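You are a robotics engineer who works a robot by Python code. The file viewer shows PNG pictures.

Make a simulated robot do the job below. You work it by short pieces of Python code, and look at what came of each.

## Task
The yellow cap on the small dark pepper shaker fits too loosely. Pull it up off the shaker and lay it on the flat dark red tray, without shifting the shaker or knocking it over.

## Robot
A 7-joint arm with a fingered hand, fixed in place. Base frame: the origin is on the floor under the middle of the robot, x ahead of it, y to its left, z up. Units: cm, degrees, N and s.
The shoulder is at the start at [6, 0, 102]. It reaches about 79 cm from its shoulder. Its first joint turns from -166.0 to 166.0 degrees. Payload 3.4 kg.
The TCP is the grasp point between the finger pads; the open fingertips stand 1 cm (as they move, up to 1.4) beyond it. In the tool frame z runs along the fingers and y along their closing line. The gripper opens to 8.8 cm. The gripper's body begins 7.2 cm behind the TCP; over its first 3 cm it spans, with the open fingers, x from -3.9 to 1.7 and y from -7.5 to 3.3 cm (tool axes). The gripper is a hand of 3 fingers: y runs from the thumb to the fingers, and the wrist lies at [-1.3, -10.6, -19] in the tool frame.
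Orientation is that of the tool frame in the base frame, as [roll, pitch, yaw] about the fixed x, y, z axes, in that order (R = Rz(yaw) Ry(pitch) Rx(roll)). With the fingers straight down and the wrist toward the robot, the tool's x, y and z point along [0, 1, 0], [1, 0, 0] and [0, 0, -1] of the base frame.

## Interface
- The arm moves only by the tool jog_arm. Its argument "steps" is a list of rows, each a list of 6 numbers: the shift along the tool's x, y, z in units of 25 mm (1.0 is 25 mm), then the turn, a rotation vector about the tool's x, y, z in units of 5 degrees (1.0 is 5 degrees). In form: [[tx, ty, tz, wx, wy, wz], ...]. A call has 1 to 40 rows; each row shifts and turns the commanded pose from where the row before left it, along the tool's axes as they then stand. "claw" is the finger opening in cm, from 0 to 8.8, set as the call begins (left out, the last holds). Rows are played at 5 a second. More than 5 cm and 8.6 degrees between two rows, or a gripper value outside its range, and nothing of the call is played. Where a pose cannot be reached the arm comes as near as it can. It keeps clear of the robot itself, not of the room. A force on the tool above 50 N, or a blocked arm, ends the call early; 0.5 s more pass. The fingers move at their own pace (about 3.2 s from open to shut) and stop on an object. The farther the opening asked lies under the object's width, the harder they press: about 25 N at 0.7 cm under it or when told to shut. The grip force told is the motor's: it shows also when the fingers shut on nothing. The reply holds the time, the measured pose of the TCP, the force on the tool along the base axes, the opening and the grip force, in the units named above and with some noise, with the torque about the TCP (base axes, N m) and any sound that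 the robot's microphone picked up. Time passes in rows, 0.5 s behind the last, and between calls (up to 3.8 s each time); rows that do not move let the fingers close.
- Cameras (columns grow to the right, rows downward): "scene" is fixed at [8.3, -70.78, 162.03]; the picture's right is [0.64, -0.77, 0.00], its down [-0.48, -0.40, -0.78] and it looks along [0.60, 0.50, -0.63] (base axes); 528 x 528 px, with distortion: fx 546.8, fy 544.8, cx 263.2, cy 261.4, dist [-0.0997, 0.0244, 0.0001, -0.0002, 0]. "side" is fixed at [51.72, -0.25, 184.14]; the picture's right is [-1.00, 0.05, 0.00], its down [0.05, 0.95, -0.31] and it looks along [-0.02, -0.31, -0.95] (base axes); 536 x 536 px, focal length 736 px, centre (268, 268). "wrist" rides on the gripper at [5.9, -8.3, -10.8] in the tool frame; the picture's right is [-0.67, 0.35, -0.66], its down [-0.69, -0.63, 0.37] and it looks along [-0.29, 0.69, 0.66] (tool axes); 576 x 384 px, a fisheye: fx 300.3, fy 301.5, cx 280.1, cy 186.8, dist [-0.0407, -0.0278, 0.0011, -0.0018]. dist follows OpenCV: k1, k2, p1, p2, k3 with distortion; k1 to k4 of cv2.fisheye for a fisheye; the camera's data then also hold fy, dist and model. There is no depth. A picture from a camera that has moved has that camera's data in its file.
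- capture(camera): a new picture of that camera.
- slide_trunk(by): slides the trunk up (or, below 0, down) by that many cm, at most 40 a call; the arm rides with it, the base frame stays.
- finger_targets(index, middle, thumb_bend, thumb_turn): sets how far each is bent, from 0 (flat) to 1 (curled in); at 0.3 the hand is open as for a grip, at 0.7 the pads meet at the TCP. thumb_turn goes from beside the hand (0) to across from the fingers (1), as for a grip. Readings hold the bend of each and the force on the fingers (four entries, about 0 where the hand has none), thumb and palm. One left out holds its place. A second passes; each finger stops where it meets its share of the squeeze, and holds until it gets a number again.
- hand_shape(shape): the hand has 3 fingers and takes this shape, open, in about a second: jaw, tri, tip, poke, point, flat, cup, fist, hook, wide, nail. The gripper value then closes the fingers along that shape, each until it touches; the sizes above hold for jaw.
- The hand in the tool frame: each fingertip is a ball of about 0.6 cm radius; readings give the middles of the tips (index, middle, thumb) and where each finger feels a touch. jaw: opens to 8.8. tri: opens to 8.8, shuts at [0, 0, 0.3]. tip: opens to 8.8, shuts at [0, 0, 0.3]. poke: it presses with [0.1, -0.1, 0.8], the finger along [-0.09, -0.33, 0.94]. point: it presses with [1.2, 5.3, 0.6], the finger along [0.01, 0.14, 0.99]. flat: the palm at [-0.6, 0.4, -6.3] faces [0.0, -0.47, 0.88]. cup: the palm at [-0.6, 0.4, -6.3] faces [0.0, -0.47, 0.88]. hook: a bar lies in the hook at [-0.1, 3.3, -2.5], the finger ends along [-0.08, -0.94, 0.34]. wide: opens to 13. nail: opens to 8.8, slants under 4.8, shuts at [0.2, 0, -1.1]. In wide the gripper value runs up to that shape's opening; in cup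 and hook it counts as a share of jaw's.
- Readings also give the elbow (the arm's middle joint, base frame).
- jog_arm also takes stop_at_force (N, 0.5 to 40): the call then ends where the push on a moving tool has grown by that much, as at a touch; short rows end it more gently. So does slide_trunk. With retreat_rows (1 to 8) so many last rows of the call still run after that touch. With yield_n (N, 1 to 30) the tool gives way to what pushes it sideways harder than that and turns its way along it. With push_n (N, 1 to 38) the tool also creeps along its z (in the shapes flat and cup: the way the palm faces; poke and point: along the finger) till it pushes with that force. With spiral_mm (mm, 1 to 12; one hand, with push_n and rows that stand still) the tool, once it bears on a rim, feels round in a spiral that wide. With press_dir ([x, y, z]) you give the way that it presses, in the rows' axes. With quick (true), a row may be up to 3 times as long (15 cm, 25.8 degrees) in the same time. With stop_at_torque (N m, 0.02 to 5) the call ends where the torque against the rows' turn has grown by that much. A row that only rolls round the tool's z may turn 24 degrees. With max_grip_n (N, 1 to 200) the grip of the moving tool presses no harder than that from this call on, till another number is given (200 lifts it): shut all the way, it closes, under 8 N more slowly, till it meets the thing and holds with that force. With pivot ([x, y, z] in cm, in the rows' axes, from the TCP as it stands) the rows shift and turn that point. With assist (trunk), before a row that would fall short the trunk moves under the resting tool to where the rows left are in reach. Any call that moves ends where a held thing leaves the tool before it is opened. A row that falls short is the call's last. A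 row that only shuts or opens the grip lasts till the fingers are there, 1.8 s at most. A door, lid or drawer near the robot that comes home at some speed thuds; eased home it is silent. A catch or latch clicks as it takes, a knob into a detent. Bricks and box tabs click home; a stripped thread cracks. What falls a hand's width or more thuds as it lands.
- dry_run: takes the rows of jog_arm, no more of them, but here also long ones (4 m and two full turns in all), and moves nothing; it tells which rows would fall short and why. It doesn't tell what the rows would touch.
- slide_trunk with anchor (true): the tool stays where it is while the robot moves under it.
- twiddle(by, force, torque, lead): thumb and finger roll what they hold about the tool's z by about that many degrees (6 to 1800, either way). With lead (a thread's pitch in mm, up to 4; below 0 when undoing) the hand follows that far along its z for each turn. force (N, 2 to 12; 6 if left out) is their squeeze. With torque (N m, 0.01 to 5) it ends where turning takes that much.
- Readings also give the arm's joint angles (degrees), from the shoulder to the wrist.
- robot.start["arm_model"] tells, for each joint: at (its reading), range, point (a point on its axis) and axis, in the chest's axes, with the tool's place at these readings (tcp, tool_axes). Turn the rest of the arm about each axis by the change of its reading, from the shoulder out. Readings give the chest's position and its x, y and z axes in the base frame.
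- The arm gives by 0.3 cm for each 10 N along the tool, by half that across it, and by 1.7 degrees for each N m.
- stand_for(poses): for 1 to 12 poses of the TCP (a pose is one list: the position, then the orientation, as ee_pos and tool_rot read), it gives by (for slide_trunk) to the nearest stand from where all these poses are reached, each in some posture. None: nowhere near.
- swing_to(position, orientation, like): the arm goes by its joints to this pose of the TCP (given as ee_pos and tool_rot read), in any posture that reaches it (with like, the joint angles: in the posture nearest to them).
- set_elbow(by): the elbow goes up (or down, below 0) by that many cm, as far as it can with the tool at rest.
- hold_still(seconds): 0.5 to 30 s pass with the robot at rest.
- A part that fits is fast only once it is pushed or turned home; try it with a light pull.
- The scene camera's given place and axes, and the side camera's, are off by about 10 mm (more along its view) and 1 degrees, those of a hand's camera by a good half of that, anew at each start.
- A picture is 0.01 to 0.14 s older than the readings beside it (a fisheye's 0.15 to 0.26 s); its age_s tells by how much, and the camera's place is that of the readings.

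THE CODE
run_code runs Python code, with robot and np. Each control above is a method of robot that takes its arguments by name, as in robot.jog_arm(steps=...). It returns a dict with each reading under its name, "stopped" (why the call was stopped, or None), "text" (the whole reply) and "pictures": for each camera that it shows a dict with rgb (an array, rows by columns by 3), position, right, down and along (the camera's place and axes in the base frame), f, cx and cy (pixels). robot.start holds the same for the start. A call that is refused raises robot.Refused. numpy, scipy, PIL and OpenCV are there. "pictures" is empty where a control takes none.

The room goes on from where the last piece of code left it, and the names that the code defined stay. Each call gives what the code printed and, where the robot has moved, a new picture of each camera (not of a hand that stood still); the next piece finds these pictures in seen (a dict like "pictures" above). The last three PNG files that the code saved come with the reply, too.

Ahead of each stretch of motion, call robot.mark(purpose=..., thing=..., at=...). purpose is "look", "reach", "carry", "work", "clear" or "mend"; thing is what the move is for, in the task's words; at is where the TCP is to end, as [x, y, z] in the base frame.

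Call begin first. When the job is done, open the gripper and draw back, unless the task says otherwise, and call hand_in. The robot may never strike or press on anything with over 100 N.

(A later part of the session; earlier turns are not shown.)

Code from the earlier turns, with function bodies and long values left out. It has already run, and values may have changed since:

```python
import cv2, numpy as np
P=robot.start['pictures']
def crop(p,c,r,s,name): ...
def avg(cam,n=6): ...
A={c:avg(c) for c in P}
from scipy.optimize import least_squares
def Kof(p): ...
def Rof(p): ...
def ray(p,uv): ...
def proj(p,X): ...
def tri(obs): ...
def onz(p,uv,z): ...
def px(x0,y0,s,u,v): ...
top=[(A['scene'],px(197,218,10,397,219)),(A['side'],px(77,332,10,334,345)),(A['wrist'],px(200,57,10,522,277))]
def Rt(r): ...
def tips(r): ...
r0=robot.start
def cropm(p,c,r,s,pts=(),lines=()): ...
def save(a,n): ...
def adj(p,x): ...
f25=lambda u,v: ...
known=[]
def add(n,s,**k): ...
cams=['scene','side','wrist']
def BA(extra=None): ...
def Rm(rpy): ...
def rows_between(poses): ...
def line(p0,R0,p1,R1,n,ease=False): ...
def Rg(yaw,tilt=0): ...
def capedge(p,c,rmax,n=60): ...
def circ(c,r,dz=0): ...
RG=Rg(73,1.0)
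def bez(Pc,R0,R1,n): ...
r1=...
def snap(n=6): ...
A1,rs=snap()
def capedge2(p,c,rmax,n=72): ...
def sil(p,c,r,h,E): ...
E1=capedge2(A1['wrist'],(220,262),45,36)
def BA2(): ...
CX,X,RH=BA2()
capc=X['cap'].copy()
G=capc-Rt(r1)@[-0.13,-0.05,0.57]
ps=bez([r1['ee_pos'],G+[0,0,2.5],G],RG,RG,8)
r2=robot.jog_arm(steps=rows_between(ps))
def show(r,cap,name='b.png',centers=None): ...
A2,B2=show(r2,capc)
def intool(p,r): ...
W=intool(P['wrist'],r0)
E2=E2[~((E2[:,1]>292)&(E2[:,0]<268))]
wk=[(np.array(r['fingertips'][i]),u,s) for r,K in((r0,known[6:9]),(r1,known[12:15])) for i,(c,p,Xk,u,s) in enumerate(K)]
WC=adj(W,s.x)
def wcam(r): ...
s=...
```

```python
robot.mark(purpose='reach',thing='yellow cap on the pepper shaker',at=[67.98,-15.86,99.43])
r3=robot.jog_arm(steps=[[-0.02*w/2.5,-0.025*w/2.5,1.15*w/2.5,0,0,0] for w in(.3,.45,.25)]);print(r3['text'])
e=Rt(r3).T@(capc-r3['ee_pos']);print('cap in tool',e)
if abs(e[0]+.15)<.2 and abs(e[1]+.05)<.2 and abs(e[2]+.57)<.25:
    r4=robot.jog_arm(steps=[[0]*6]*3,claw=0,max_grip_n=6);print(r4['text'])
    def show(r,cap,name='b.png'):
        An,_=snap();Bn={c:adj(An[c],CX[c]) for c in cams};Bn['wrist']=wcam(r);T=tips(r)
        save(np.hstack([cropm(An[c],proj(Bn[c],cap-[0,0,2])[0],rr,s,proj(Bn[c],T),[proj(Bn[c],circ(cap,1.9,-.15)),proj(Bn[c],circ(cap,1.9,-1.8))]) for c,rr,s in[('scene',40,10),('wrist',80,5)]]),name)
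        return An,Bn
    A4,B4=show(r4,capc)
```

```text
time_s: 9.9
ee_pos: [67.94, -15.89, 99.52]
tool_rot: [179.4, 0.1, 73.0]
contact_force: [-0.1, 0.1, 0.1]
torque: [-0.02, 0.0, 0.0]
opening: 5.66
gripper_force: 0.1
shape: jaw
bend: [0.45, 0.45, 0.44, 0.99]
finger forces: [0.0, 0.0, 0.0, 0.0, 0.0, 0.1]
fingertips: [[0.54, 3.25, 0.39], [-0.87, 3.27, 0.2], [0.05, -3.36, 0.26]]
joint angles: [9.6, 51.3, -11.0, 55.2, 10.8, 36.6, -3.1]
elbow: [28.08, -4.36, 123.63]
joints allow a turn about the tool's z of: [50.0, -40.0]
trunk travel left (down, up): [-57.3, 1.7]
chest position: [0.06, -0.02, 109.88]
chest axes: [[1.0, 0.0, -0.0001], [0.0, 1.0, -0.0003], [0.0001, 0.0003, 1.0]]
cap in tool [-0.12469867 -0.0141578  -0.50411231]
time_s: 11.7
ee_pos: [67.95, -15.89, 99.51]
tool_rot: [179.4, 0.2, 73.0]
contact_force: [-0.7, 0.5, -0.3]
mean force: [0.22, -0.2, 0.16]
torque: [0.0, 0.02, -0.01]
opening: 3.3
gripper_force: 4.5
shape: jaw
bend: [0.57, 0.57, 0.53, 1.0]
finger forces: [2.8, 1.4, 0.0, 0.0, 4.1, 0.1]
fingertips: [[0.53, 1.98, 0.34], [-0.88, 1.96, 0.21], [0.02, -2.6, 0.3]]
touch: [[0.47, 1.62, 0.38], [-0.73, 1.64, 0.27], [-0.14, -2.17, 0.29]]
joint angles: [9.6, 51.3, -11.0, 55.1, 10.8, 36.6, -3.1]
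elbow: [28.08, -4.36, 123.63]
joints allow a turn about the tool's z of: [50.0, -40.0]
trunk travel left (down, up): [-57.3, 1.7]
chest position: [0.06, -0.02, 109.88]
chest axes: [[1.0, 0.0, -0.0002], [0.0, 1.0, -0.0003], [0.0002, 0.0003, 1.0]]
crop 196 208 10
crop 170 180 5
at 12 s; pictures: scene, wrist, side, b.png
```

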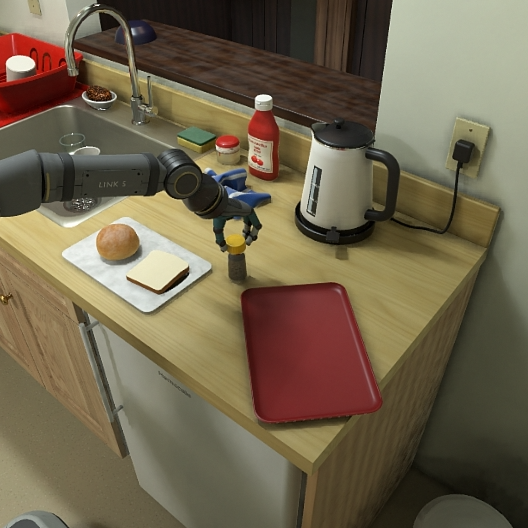

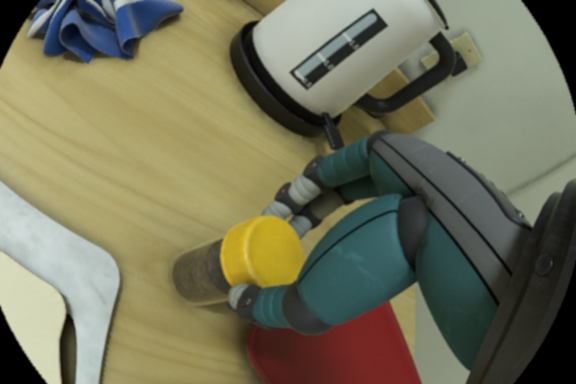

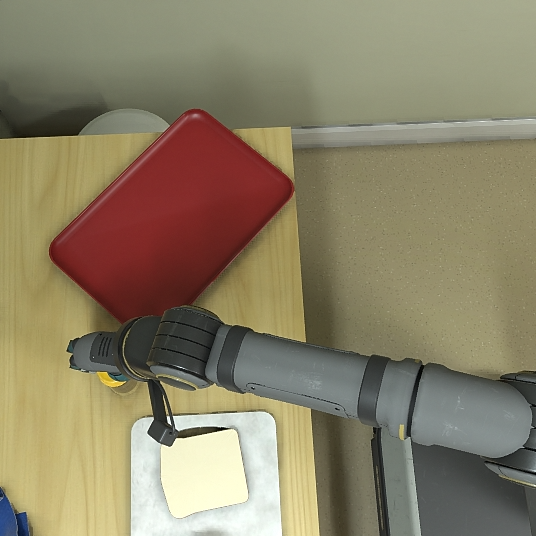

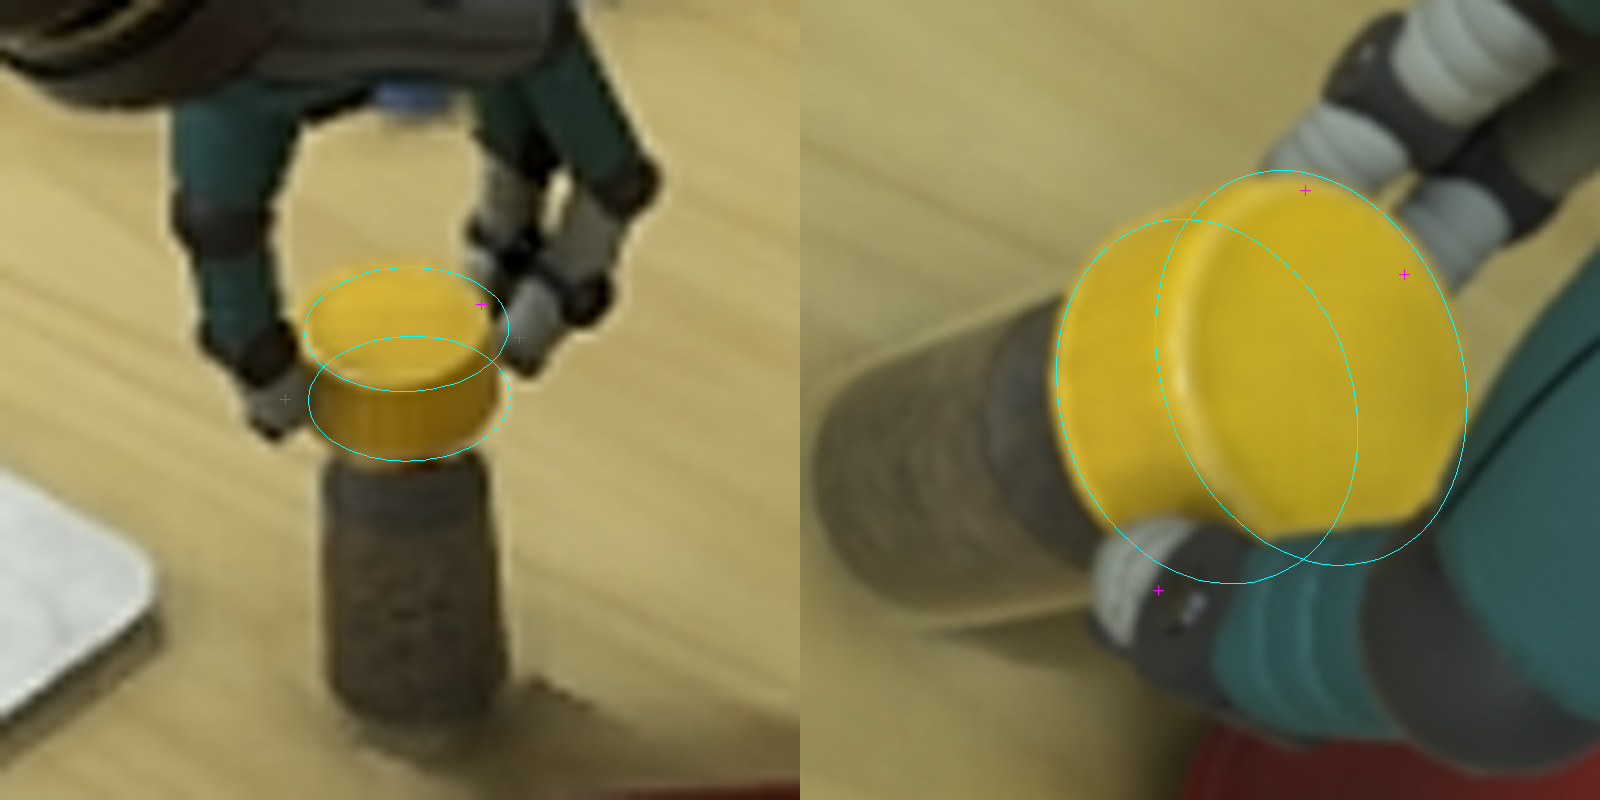

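```python
L=[proj(B4['scene'],circ(capc,1.9,dz)) for dz in(-.15,-9.15)]
save(np.hstack([cropm(a['scene'],(237,260),30,13,[],L) for a in(A2,A4)]),'a.png')
L=[proj(B4['side'],circ(capc,1.9,dz)) for dz in(-.15,-9.15)]
save(np.hstack([cropm(a['side'],(117,375),30,13,[],L) for a in(A2,A4)]),'b.png')
```

```text
crop 207 230 13
crop 207 230 13
crop 87 345 13
crop 87 345 13
at 12 s; pictures: a.png, b.png
```

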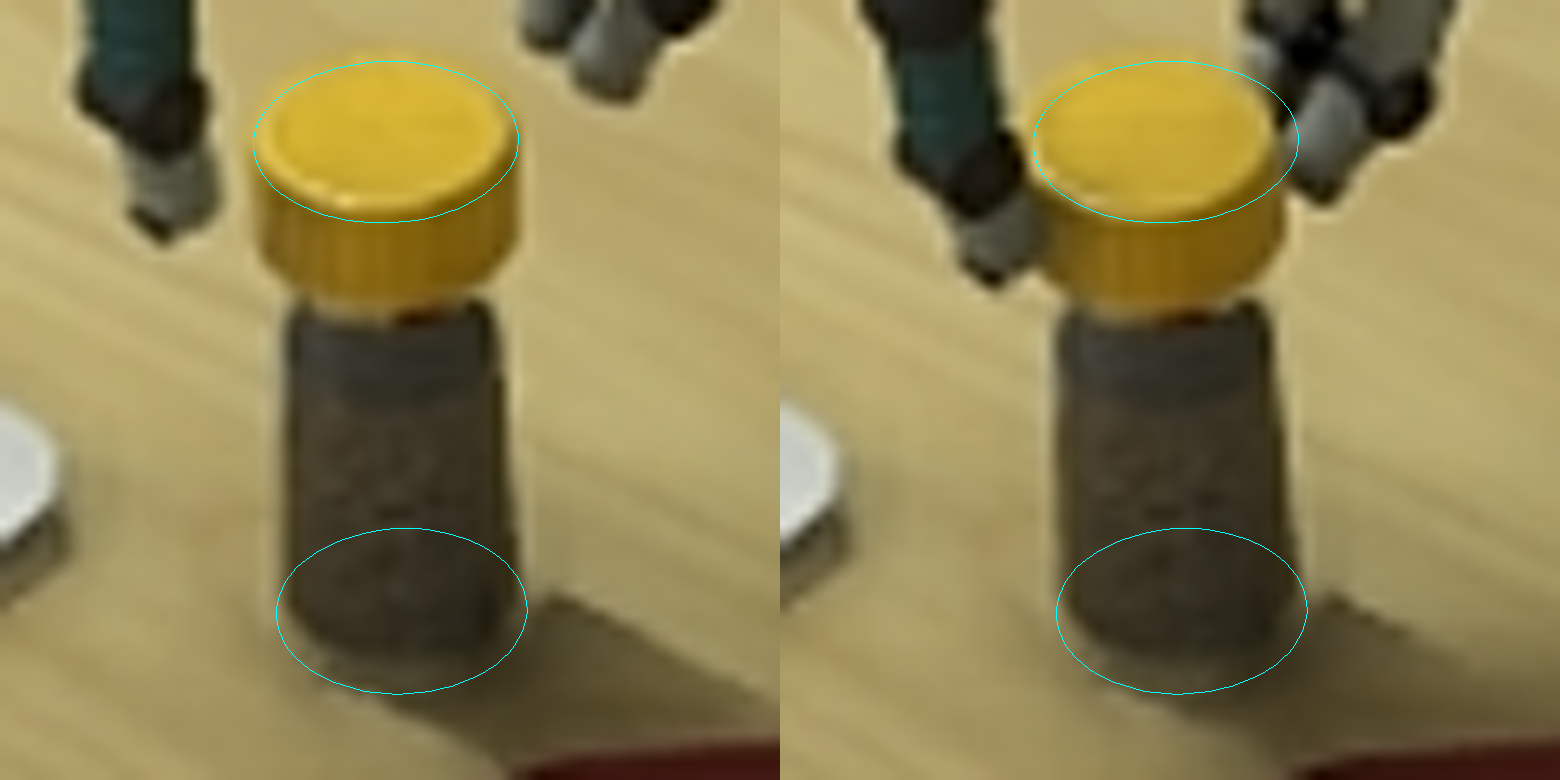

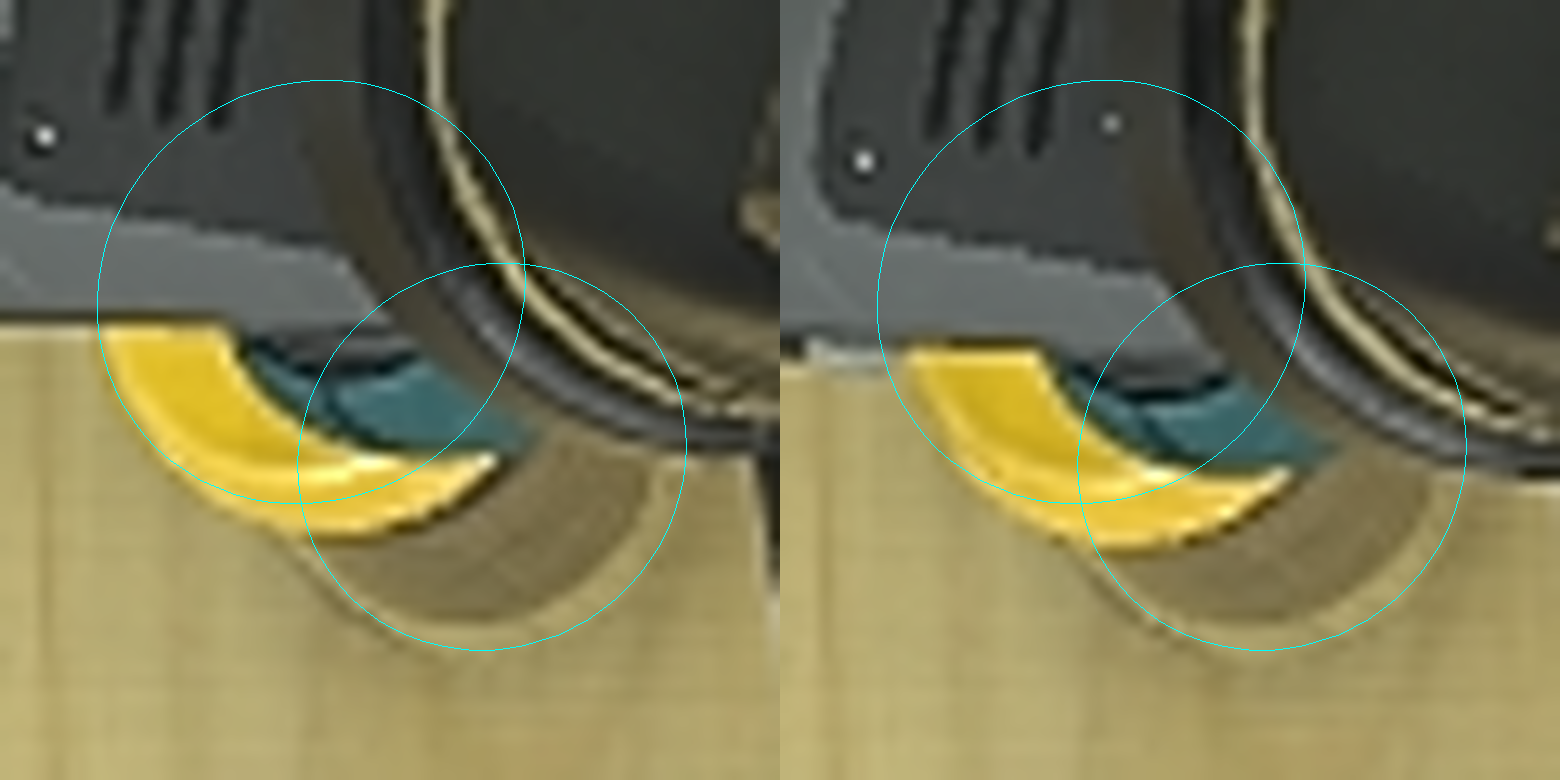

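```python
robot.mark(purpose='work',thing='pull the yellow cap up off the pepper shaker',at=[68.1,-15.95,103.5])
up=RG.T@[0,0,1]
rows=[[float(v) for v in np.r_[(up*dz+np.array([-.01*k,.08*k,0]))/2.5,0,0,0]] for dz,k in[(.03,1),(.08,1),(.15,0),(.2,0),(.22,0),(.22,0)]]
r5=robot.jog_arm(steps=rows);print(r5['text'])
A5,B5=show(r5,capc)
L=[proj(B4['scene'],circ(capc,1.9,dz)) for dz in(-.15,-9.15)]
save(np.hstack([cropm(a['scene'],(237,255),32,12,[],L) for a in(A2,A5)]),'a.png')
```

```text
time_s: 13.4
ee_pos: [68.13, -15.97, 100.38]
tool_rot: [179.4, 0.2, 73.0]
contact_force: [0.6, 0.1, 0.6]
torque: [-0.02, 0.0, 0.01]
opening: 3.3
gripper_force: 4.2
shape: jaw
bend: [0.57, 0.57, 0.53, 1.0]
finger forces: [2.8, 1.5, 0.0, 0.0, 4.1, 0.1]
fingertips: [[0.53, 1.98, 0.34], [-0.88, 1.96, 0.21], [0.02, -2.6, 0.3]]
touch: [[0.48, 1.67, 0.28], [-0.82, 1.6, 0.22], [-0.05, -2.19, 0.28]]
joint angles: [9.8, 51.3, -11.1, 53.6, 10.7, 38.2, -3.0]
elbow: [27.91, -4.68, 123.53]
joints allow a turn about the tool's z of: [40.0, -40.0]
trunk travel left (down, up): [-57.3, 1.7]
chest position: [0.06, -0.02, 109.88]
chest axes: [[1.0, 0.0, -0.0001], [0.0, 1.0, -0.0003], [0.0001, 0.0003, 1.0]]
crop 196 208 10
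crop 159 185 5
crop 205 223 12
crop 205 223 12
at 13 s; pictures: scene, wrist, side, b.png, a.png
```

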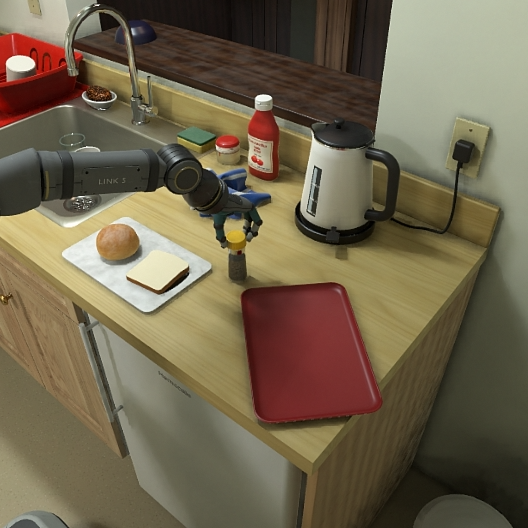

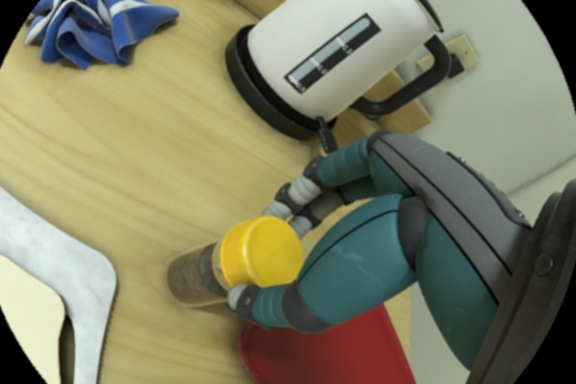

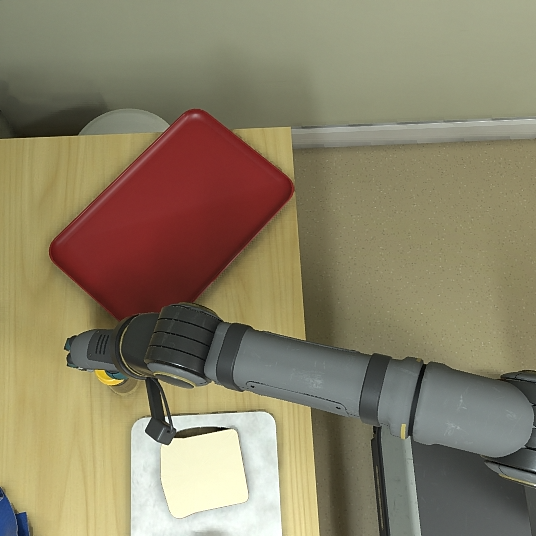

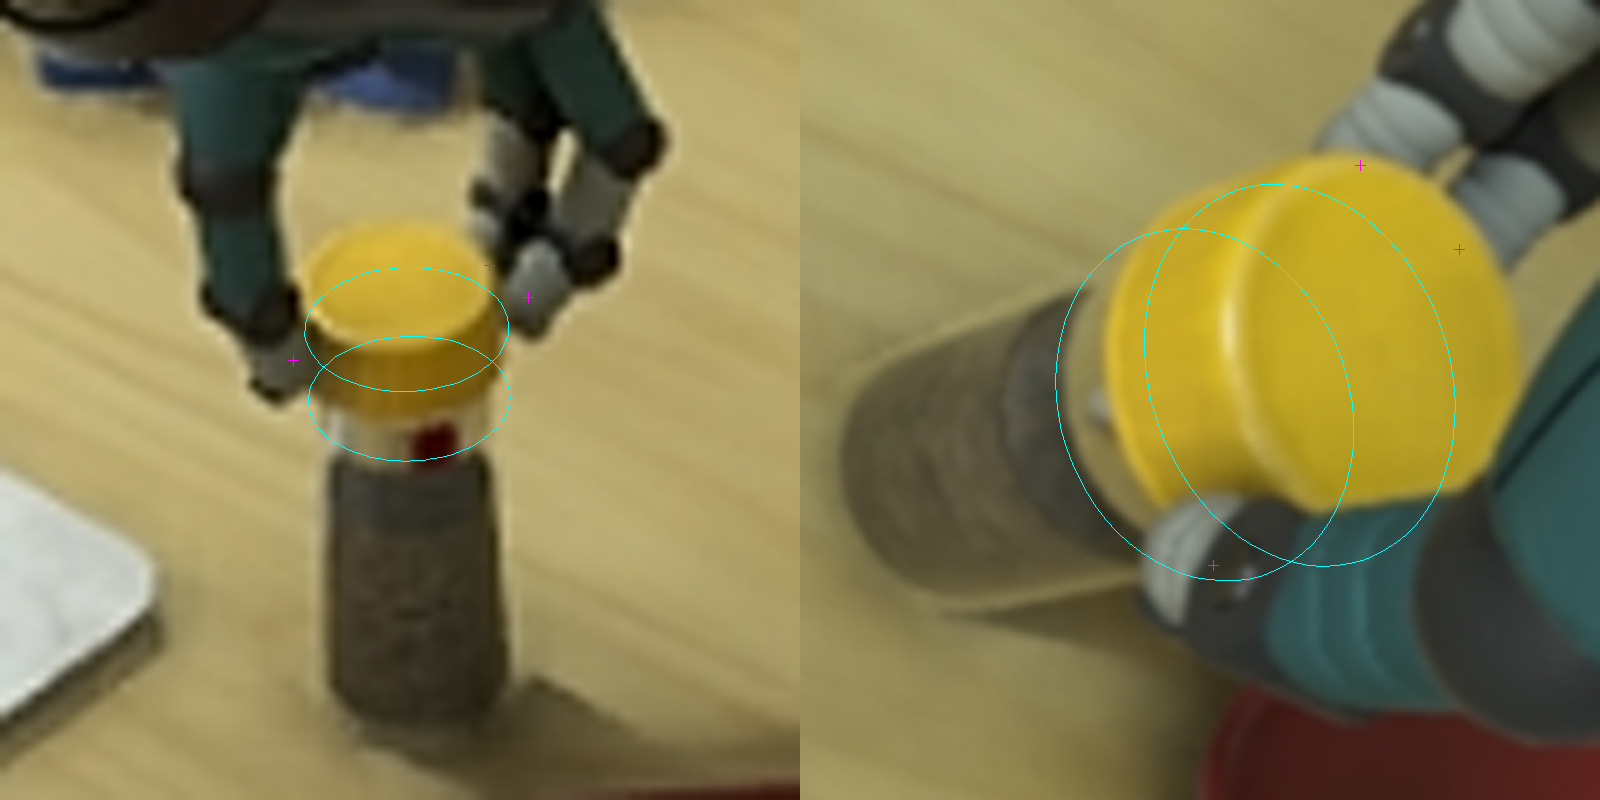

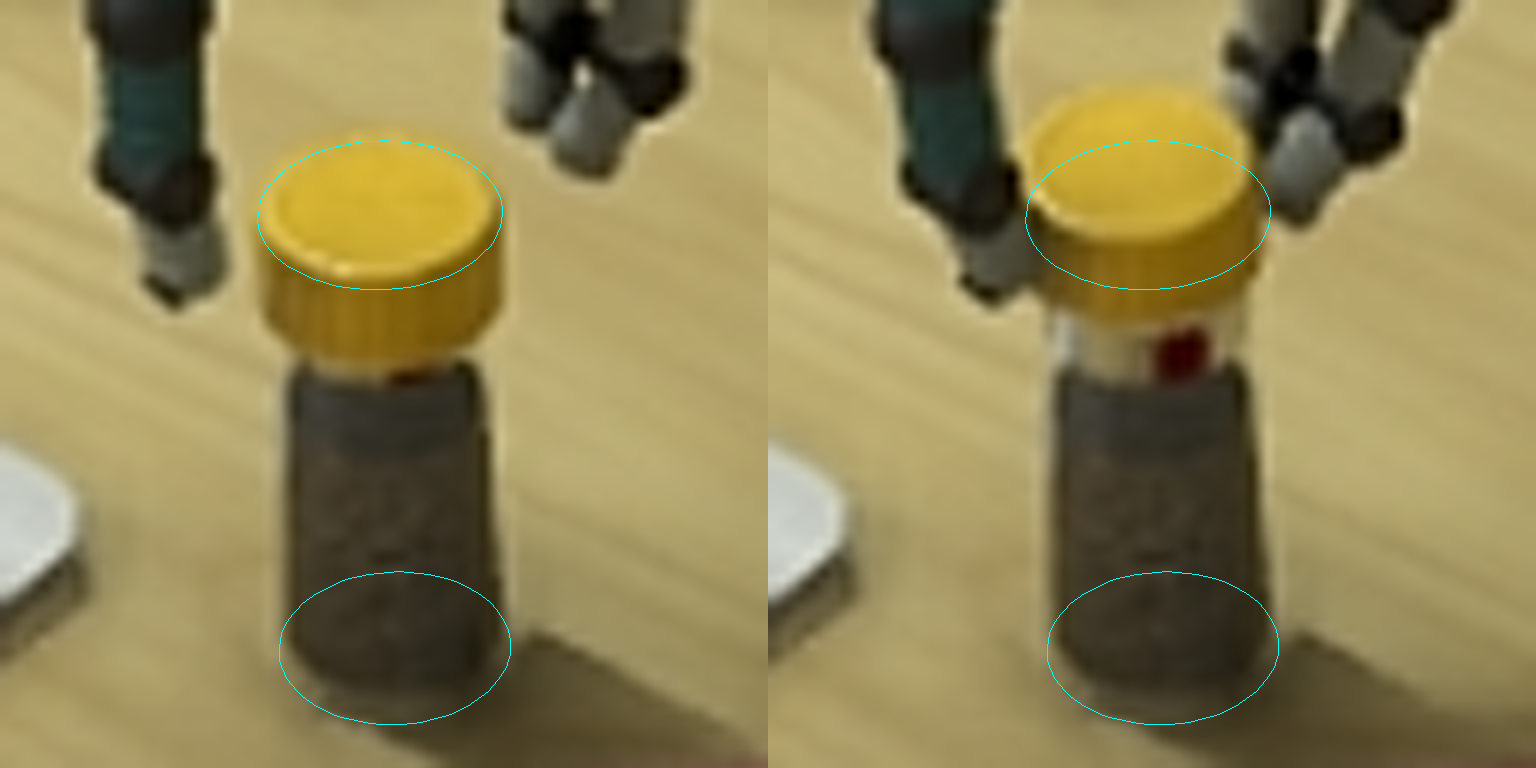

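```python
p5=np.array(r5['ee_pos']);RP=Rg(60,0.6)
lift=[(p5+[0,0,z],RG) for z in(0,.2,.5,.85,1.3,1.85,2.5)]
pl=np.array([61.3,-35.5,93.8])
arc=bez([lift[-1][0],lift[-1][0]+[0,0,2.5],[61.3,-35.5,106],pl],RG,RP,16)
rows=rows_between(lift+arc[1:]);d=robot.dry_run(steps=rows+[[0,0,.8,0,0,0]])['text'];print(d)
print([p.round(1).tolist() for p,_ in arc])
if d.startswith('every'):
    r6=robot.jog_arm(steps=rows[:6]);print(r6['ee_pos'],r6['opening'],r6['finger forces'],r6['stopped'])
    if not r6['stopped'] and r6['opening']>3 and r6['ee_pos'][2]>102.5:
        robot.mark(purpose='carry',thing='yellow cap to the dark red tray',at=[61.3,-35.5,92.5])
        r7=robot.jog_arm(steps=rows[6:]);print(r7['text'])
        A7,B7=show(r7,np.array(r7['ee_pos'])+Rt(r7)@[-.1,-.2,-.5])
```

```text
every row is in reach
fingertips at the last pose, as now bent (base frame): [[63.3, -36.1, 91.6], [62.6, -37.3, 91.6], [59.0, -34.2, 91.6]]
[[68.1, -16.0, 102.9], [68.1, -16.0, 103.1], [67.9, -16.6, 103.6], [67.5, -17.7, 104.0], [67.0, -19.2, 104.3], [66.3, -21.1, 104.3], [65.6, -23.3, 104.2], [64.8, -25.6, 103.9], [63.9, -28.0, 103.2], [63.1, -30.2, 102.2], [62.4, -32.2, 100.9], [61.9, -33.8, 99.3], [61.6, -34.8, 97.6], [61.4, -35.3, 96.0], [61.3, -35.5, 94.8], [61.3, -35.5, 94.1], [61.3, -35.5, 93.8]]
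[68.22, -16.03, 102.83] 3.27 [2.7, 1.9, 0.0, 0.0, 4.6, 0.1] None
time_s: 18.9
ee_pos: [61.23, -35.56, 93.88]
tool_rot: [179.4, 0.1, 59.8]
contact_force: [0.9, 0.2, 0.3]
torque: [-0.01, -0.03, 0.0]
opening: 3.23
gripper_force: 6.5
shape: jaw
bend: [0.57, 0.58, 0.54, 1.0]
finger forces: [3.3, 2.5, 0.0, 0.0, 5.7, 0.1]
fingertips: [[0.53, 1.98, 0.34], [-0.88, 1.96, 0.21], [0.02, -2.6, 0.3]]
touch: [[0.36, 1.61, 0.32], [-0.9, 1.59, 0.31], [-0.19, -2.23, 0.29]]
joint angles: [30.6, 61.4, -9.0, 47.6, 16.2, 34.3, -12.5]
elbow: [27.09, -12.72, 119.29]
joints allow a turn about the tool's z of: [40.0, -20.0]
trunk travel left (down, up): [-57.3, 1.7]
chest position: [0.04, -0.06, 109.88]
chest axes: [[1.0, 0.0, 0.0], [0.0, 1.0, 0.0001], [0.0, -0.0001, 1.0]]
crop 255 298 10
crop 168 182 5
at 19 s; pictures: scene, wrist, side, b.png
```

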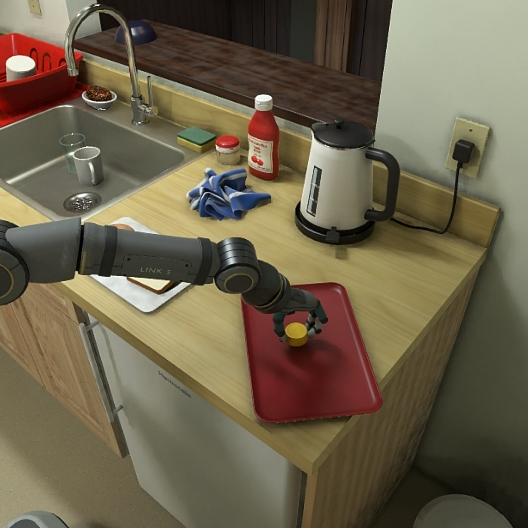

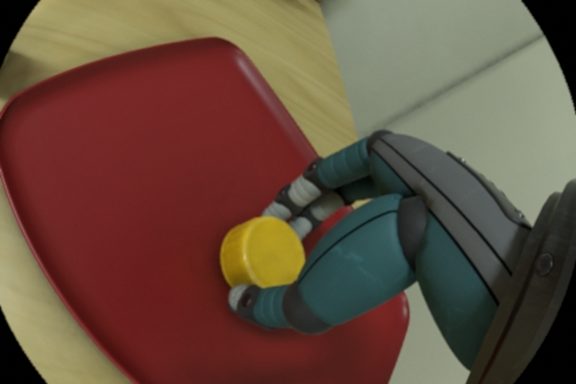

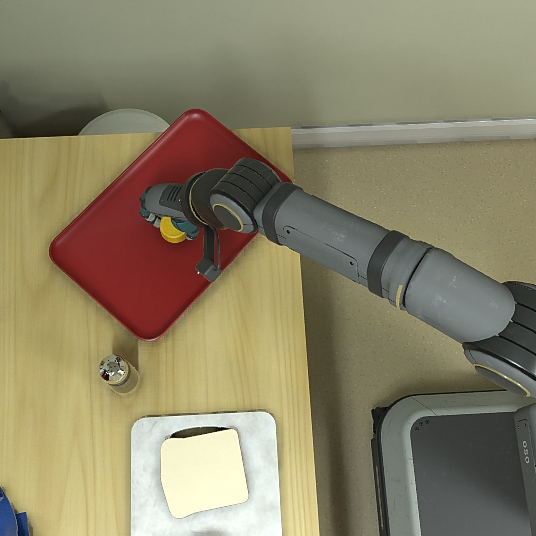

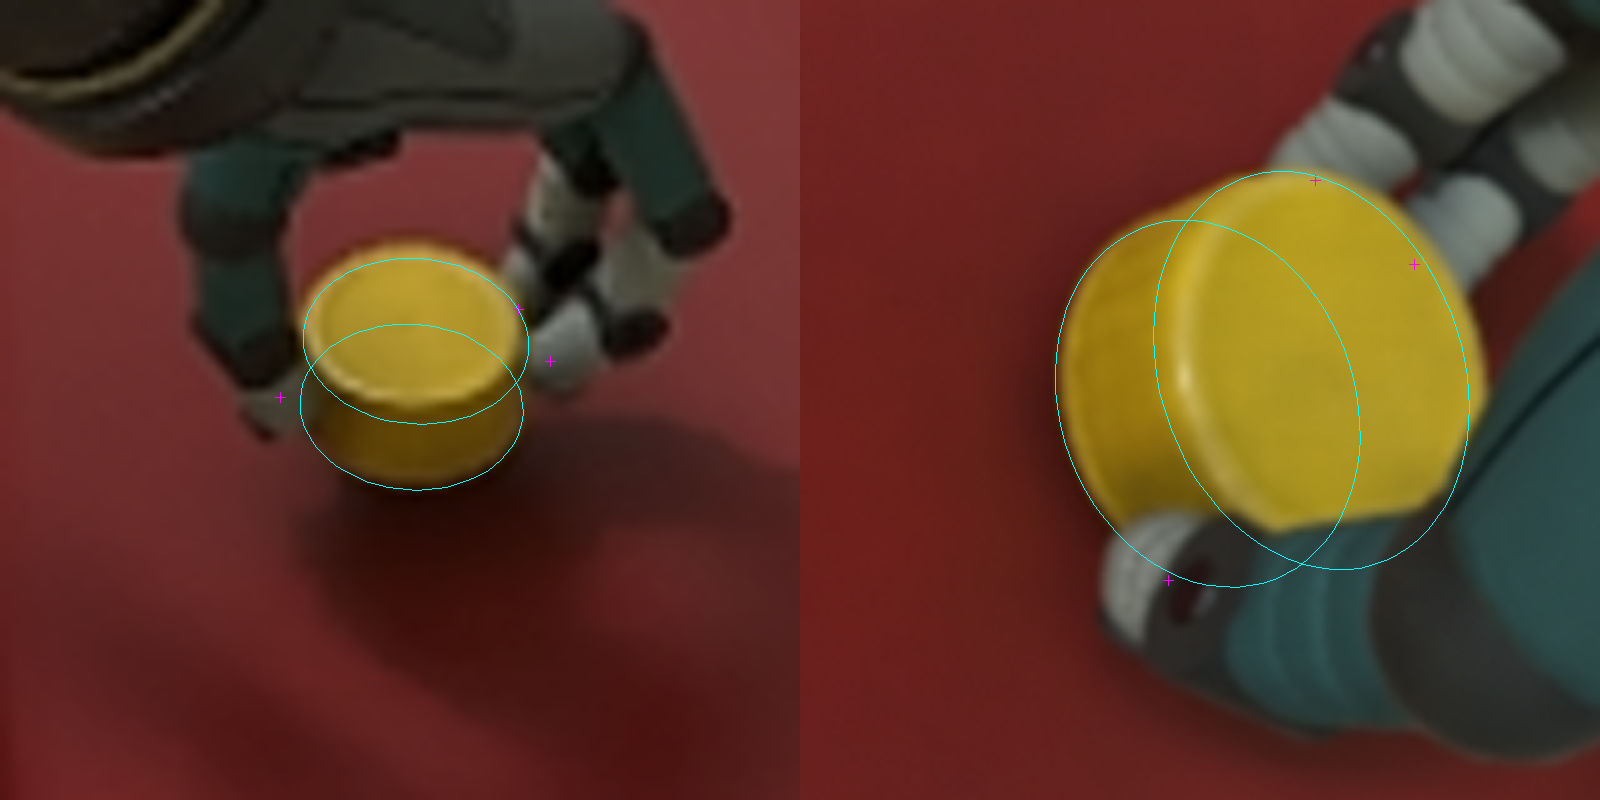

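```python
robot.mark(purpose='carry',thing='yellow cap onto the dark red tray',at=[61.25,-35.55,92.3])
r8=robot.jog_arm(steps=[[0,0,dz/2.5,0,0,0] for dz in[.3,.3,.2]+[.12]*14],stop_at_force=2.5);print(r8['text'])
A8,B8=show(r8,np.array(r8['ee_pos'])+Rt(r8)@[-.1,-.2,-.65])
```

```text
time_s: 21.6
ee_pos: [61.21, -35.67, 92.57]
tool_rot: [179.4, 0.1, 59.9]
contact_force: [1.2, -0.1, 2.1]
torque: [0.01, 0.07, -0.02]
opening: 3.24
gripper_force: 6.0
shape: jaw
bend: [0.57, 0.58, 0.54, 1.0]
finger forces: [3.6, 2.7, 0.0, 0.0, 5.6, 0.0]
fingertips: [[0.53, 1.98, 0.34], [-0.88, 1.96, 0.21], [0.02, -2.6, 0.3]]
touch: [[0.35, 1.54, 0.28], [-0.91, 1.59, 0.27], [-0.03, -2.12, 0.33]]
joint angles: [30.8, 62.9, -8.7, 47.5, 16.3, 33.0, -12.8]
elbow: [27.14, -12.99, 118.84]
joints allow a turn about the tool's z of: [40.0, -20.0]
trunk travel left (down, up): [-57.2, 1.8]
chest position: [0.03, -0.05, 109.88]
chest axes: [[1.0, 0.0, 0.0001], [0.0, 1.0, 0.0], [-0.0001, 0.0, 1.0]]
stopped in row 11: the force on the tool changed by as much as was asked; the commanded pose now lies on the row's line, as far along as the tool got
crop 255 303 10
crop 170 181 5
at 22 s; pictures: scene, wrist, side, b.png
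```

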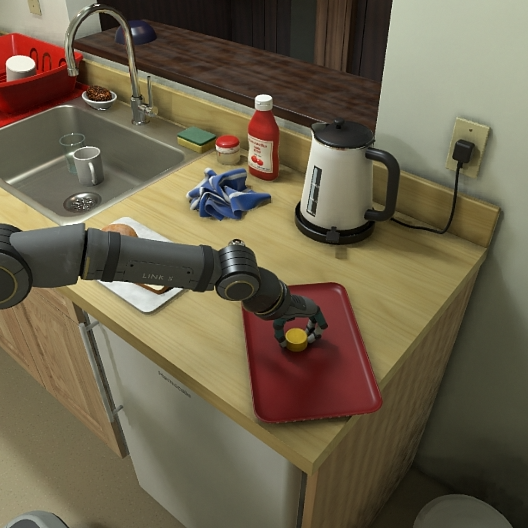

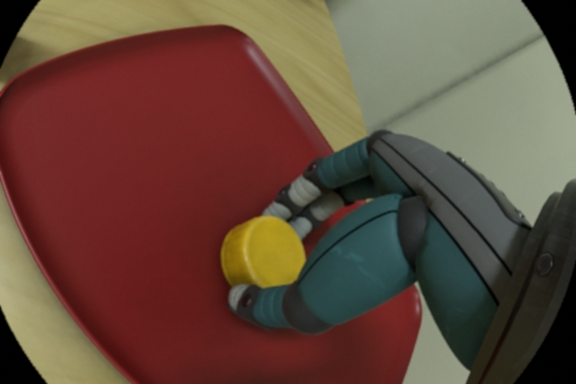

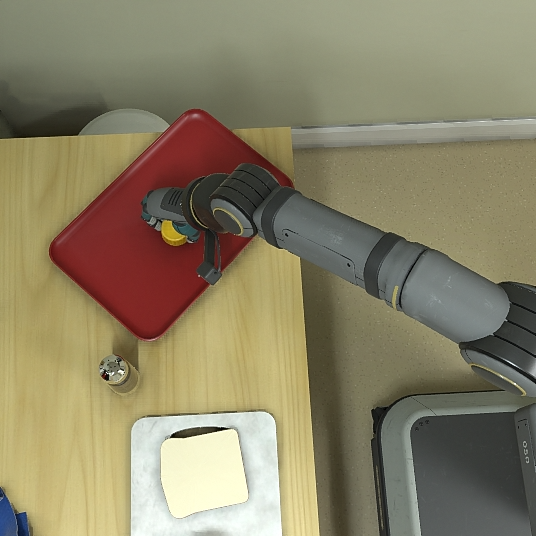

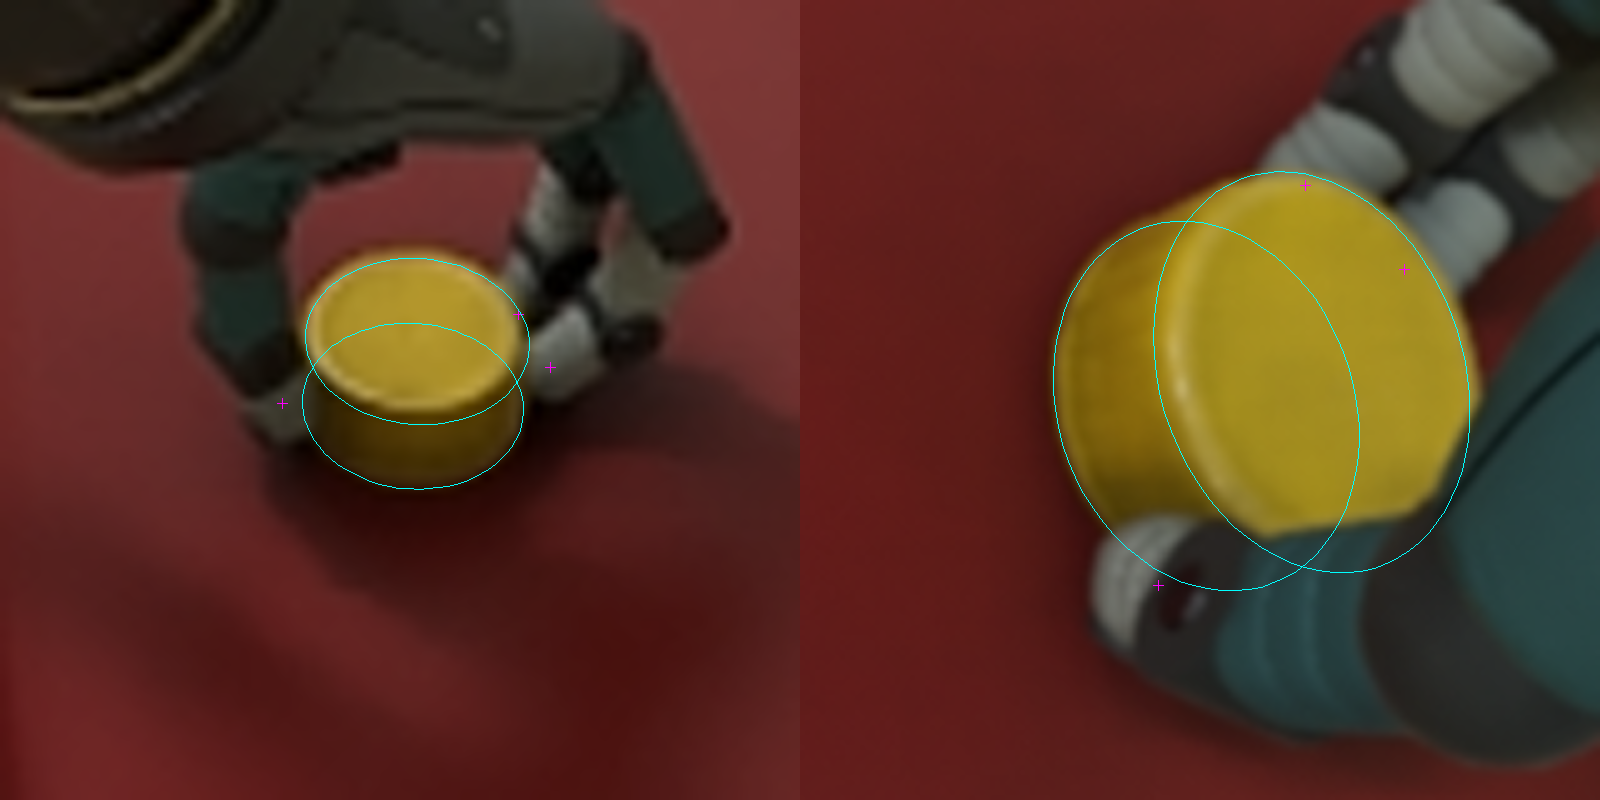

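```python
p8=np.array(r8['ee_pos']);end=np.array([50,-30,112.])
robot.mark(purpose='clear',thing='yellow cap on the dark red tray',at=end.tolist())
rows=rows_between(bez([p8,p8+[0,0,13],end],RP,RP,13));d=robot.dry_run(steps=rows)['text'];print(d)
r9=robot.jog_arm(steps=[[0]*6],claw=6.0);print(r9['opening'],r9['finger forces'],r9['stopped'])
if r9['opening']>5 and d.startswith('every'):
    r10=robot.jog_arm(steps=rows,claw=8.8);print(r10['text'])
    A10,_=snap()
    L=[proj(B4['scene'],circ(capc,1.9,-9.15))]
    save(np.hstack([cropm(a['scene'],(237,260),30,10,[],L) for a in(A,A10)]+[cropm(A10['scene'],(296,340),30,10)]),'a.png')
    L=[proj(B4['side'],circ(capc,1.9,-9.15))]
    save(np.hstack([cropm(a['side'],(117,375),30,10,[],L) for a in(A,A10)]+[cropm(A10['side'],(175,232),30,10)]),'b.png')
```

```text
every row is in reach
fingertips at the last pose, as now bent (base frame): [[52.1, -30.4, 111.7], [51.4, -31.6, 111.7], [47.9, -28.5, 111.6]]
6.08 [0.1, 0.1, 0.0, 0.0, 0.1, 0.0] None
time_s: 26.1
ee_pos: [50.13, -29.8, 111.96]
tool_rot: [179.3, 0.1, 59.8]
contact_force: [0.1, -0.4, 0.3]
torque: [-0.02, 0.01, 0.0]
opening: 8.45
gripper_force: 0.0
shape: jaw
bend: [0.31, 0.3, 0.32, 0.97]
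finger forces: [0.0, 0.1, 0.0, 0.0, 0.1, 0.1]
fingertips: [[0.53, 4.86, 0.24], [-1.07, 4.95, 0.18], [0.03, -4.99, 0.12]]
joint angles: [27.3, 18.8, -11.7, 82.8, 11.9, 41.7, -13.3]
elbow: [15.8, -5.76, 133.4]
joints allow a turn about the tool's z of: [90.0, -70.0]
trunk travel left (down, up): [-57.2, 1.8]
chest position: [0.0, -0.04, 109.88]
chest axes: [[1.0, 0.0, 0.0003], [0.0, 1.0, -0.0001], [-0.0003, 0.0001, 1.0]]
crop 207 230 10
crop 207 230 10
crop 266 310 10
crop 87 345 10
crop 87 345 10
crop 145 202 10
at 26 s; pictures: scene, wrist, side, a.png, b.png
```

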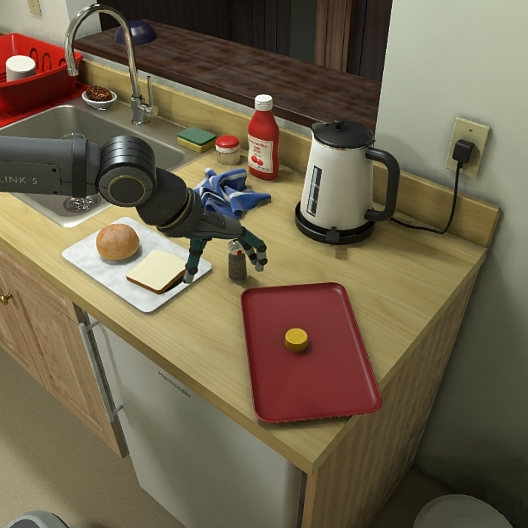

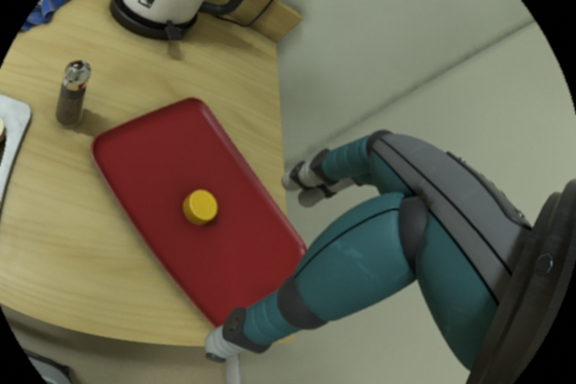

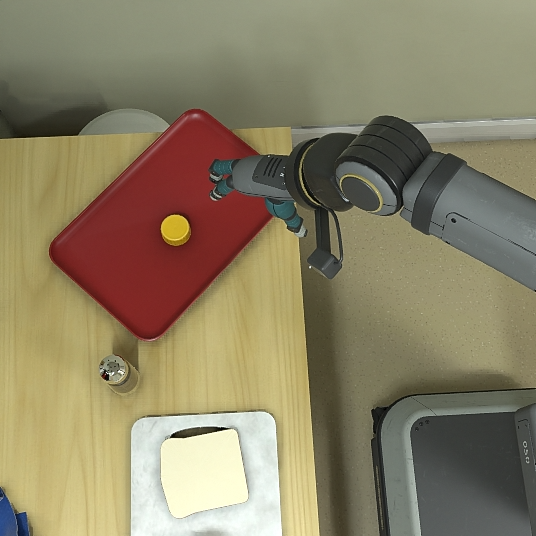

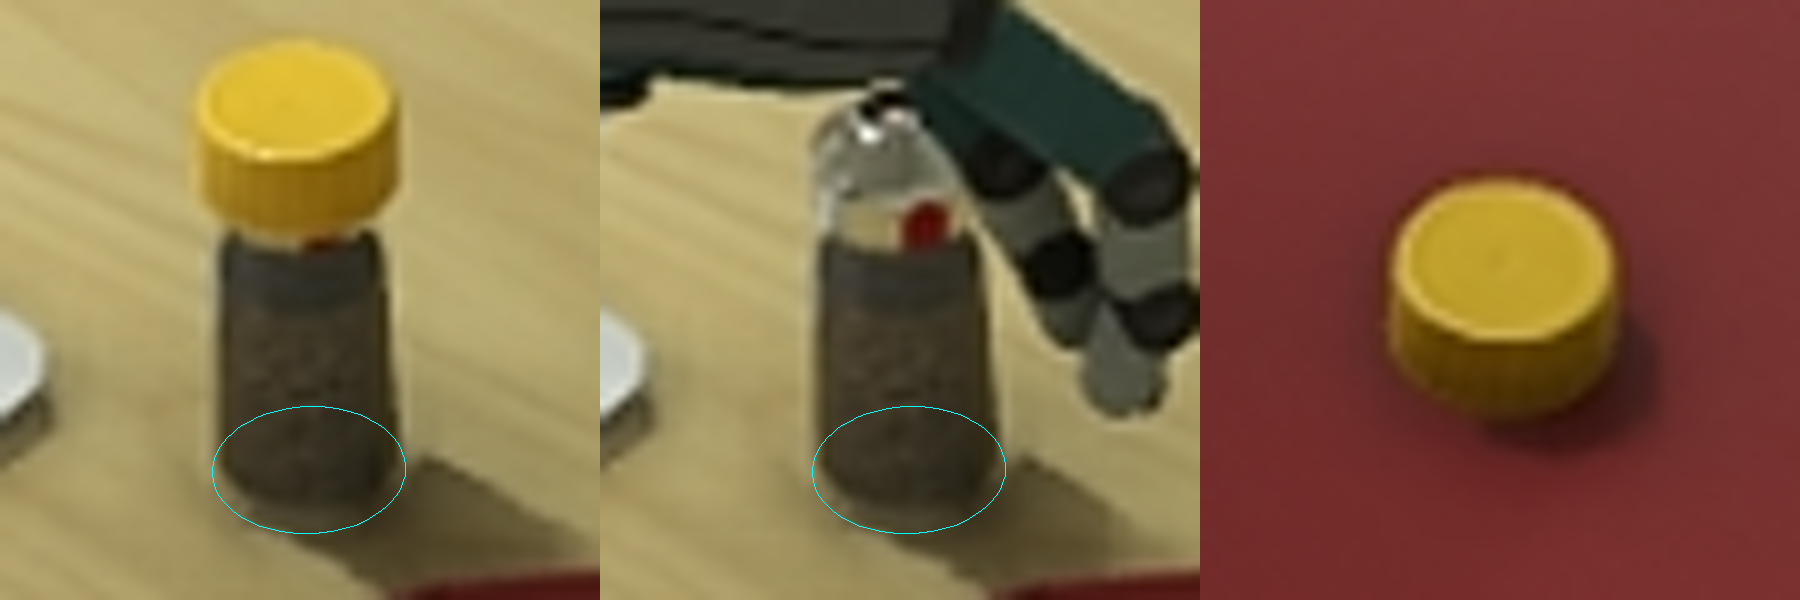

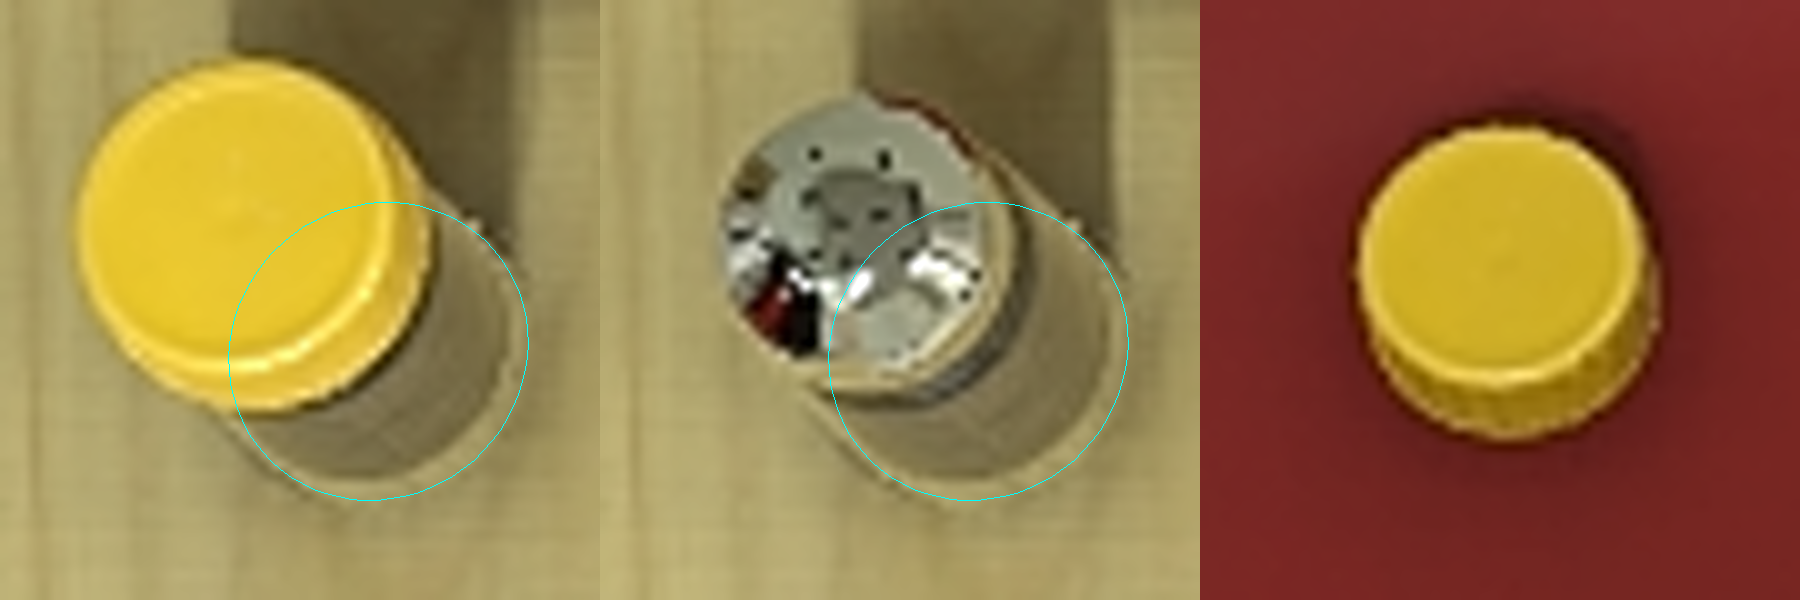

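Request:
hand_in()

```text
Handed in.
```

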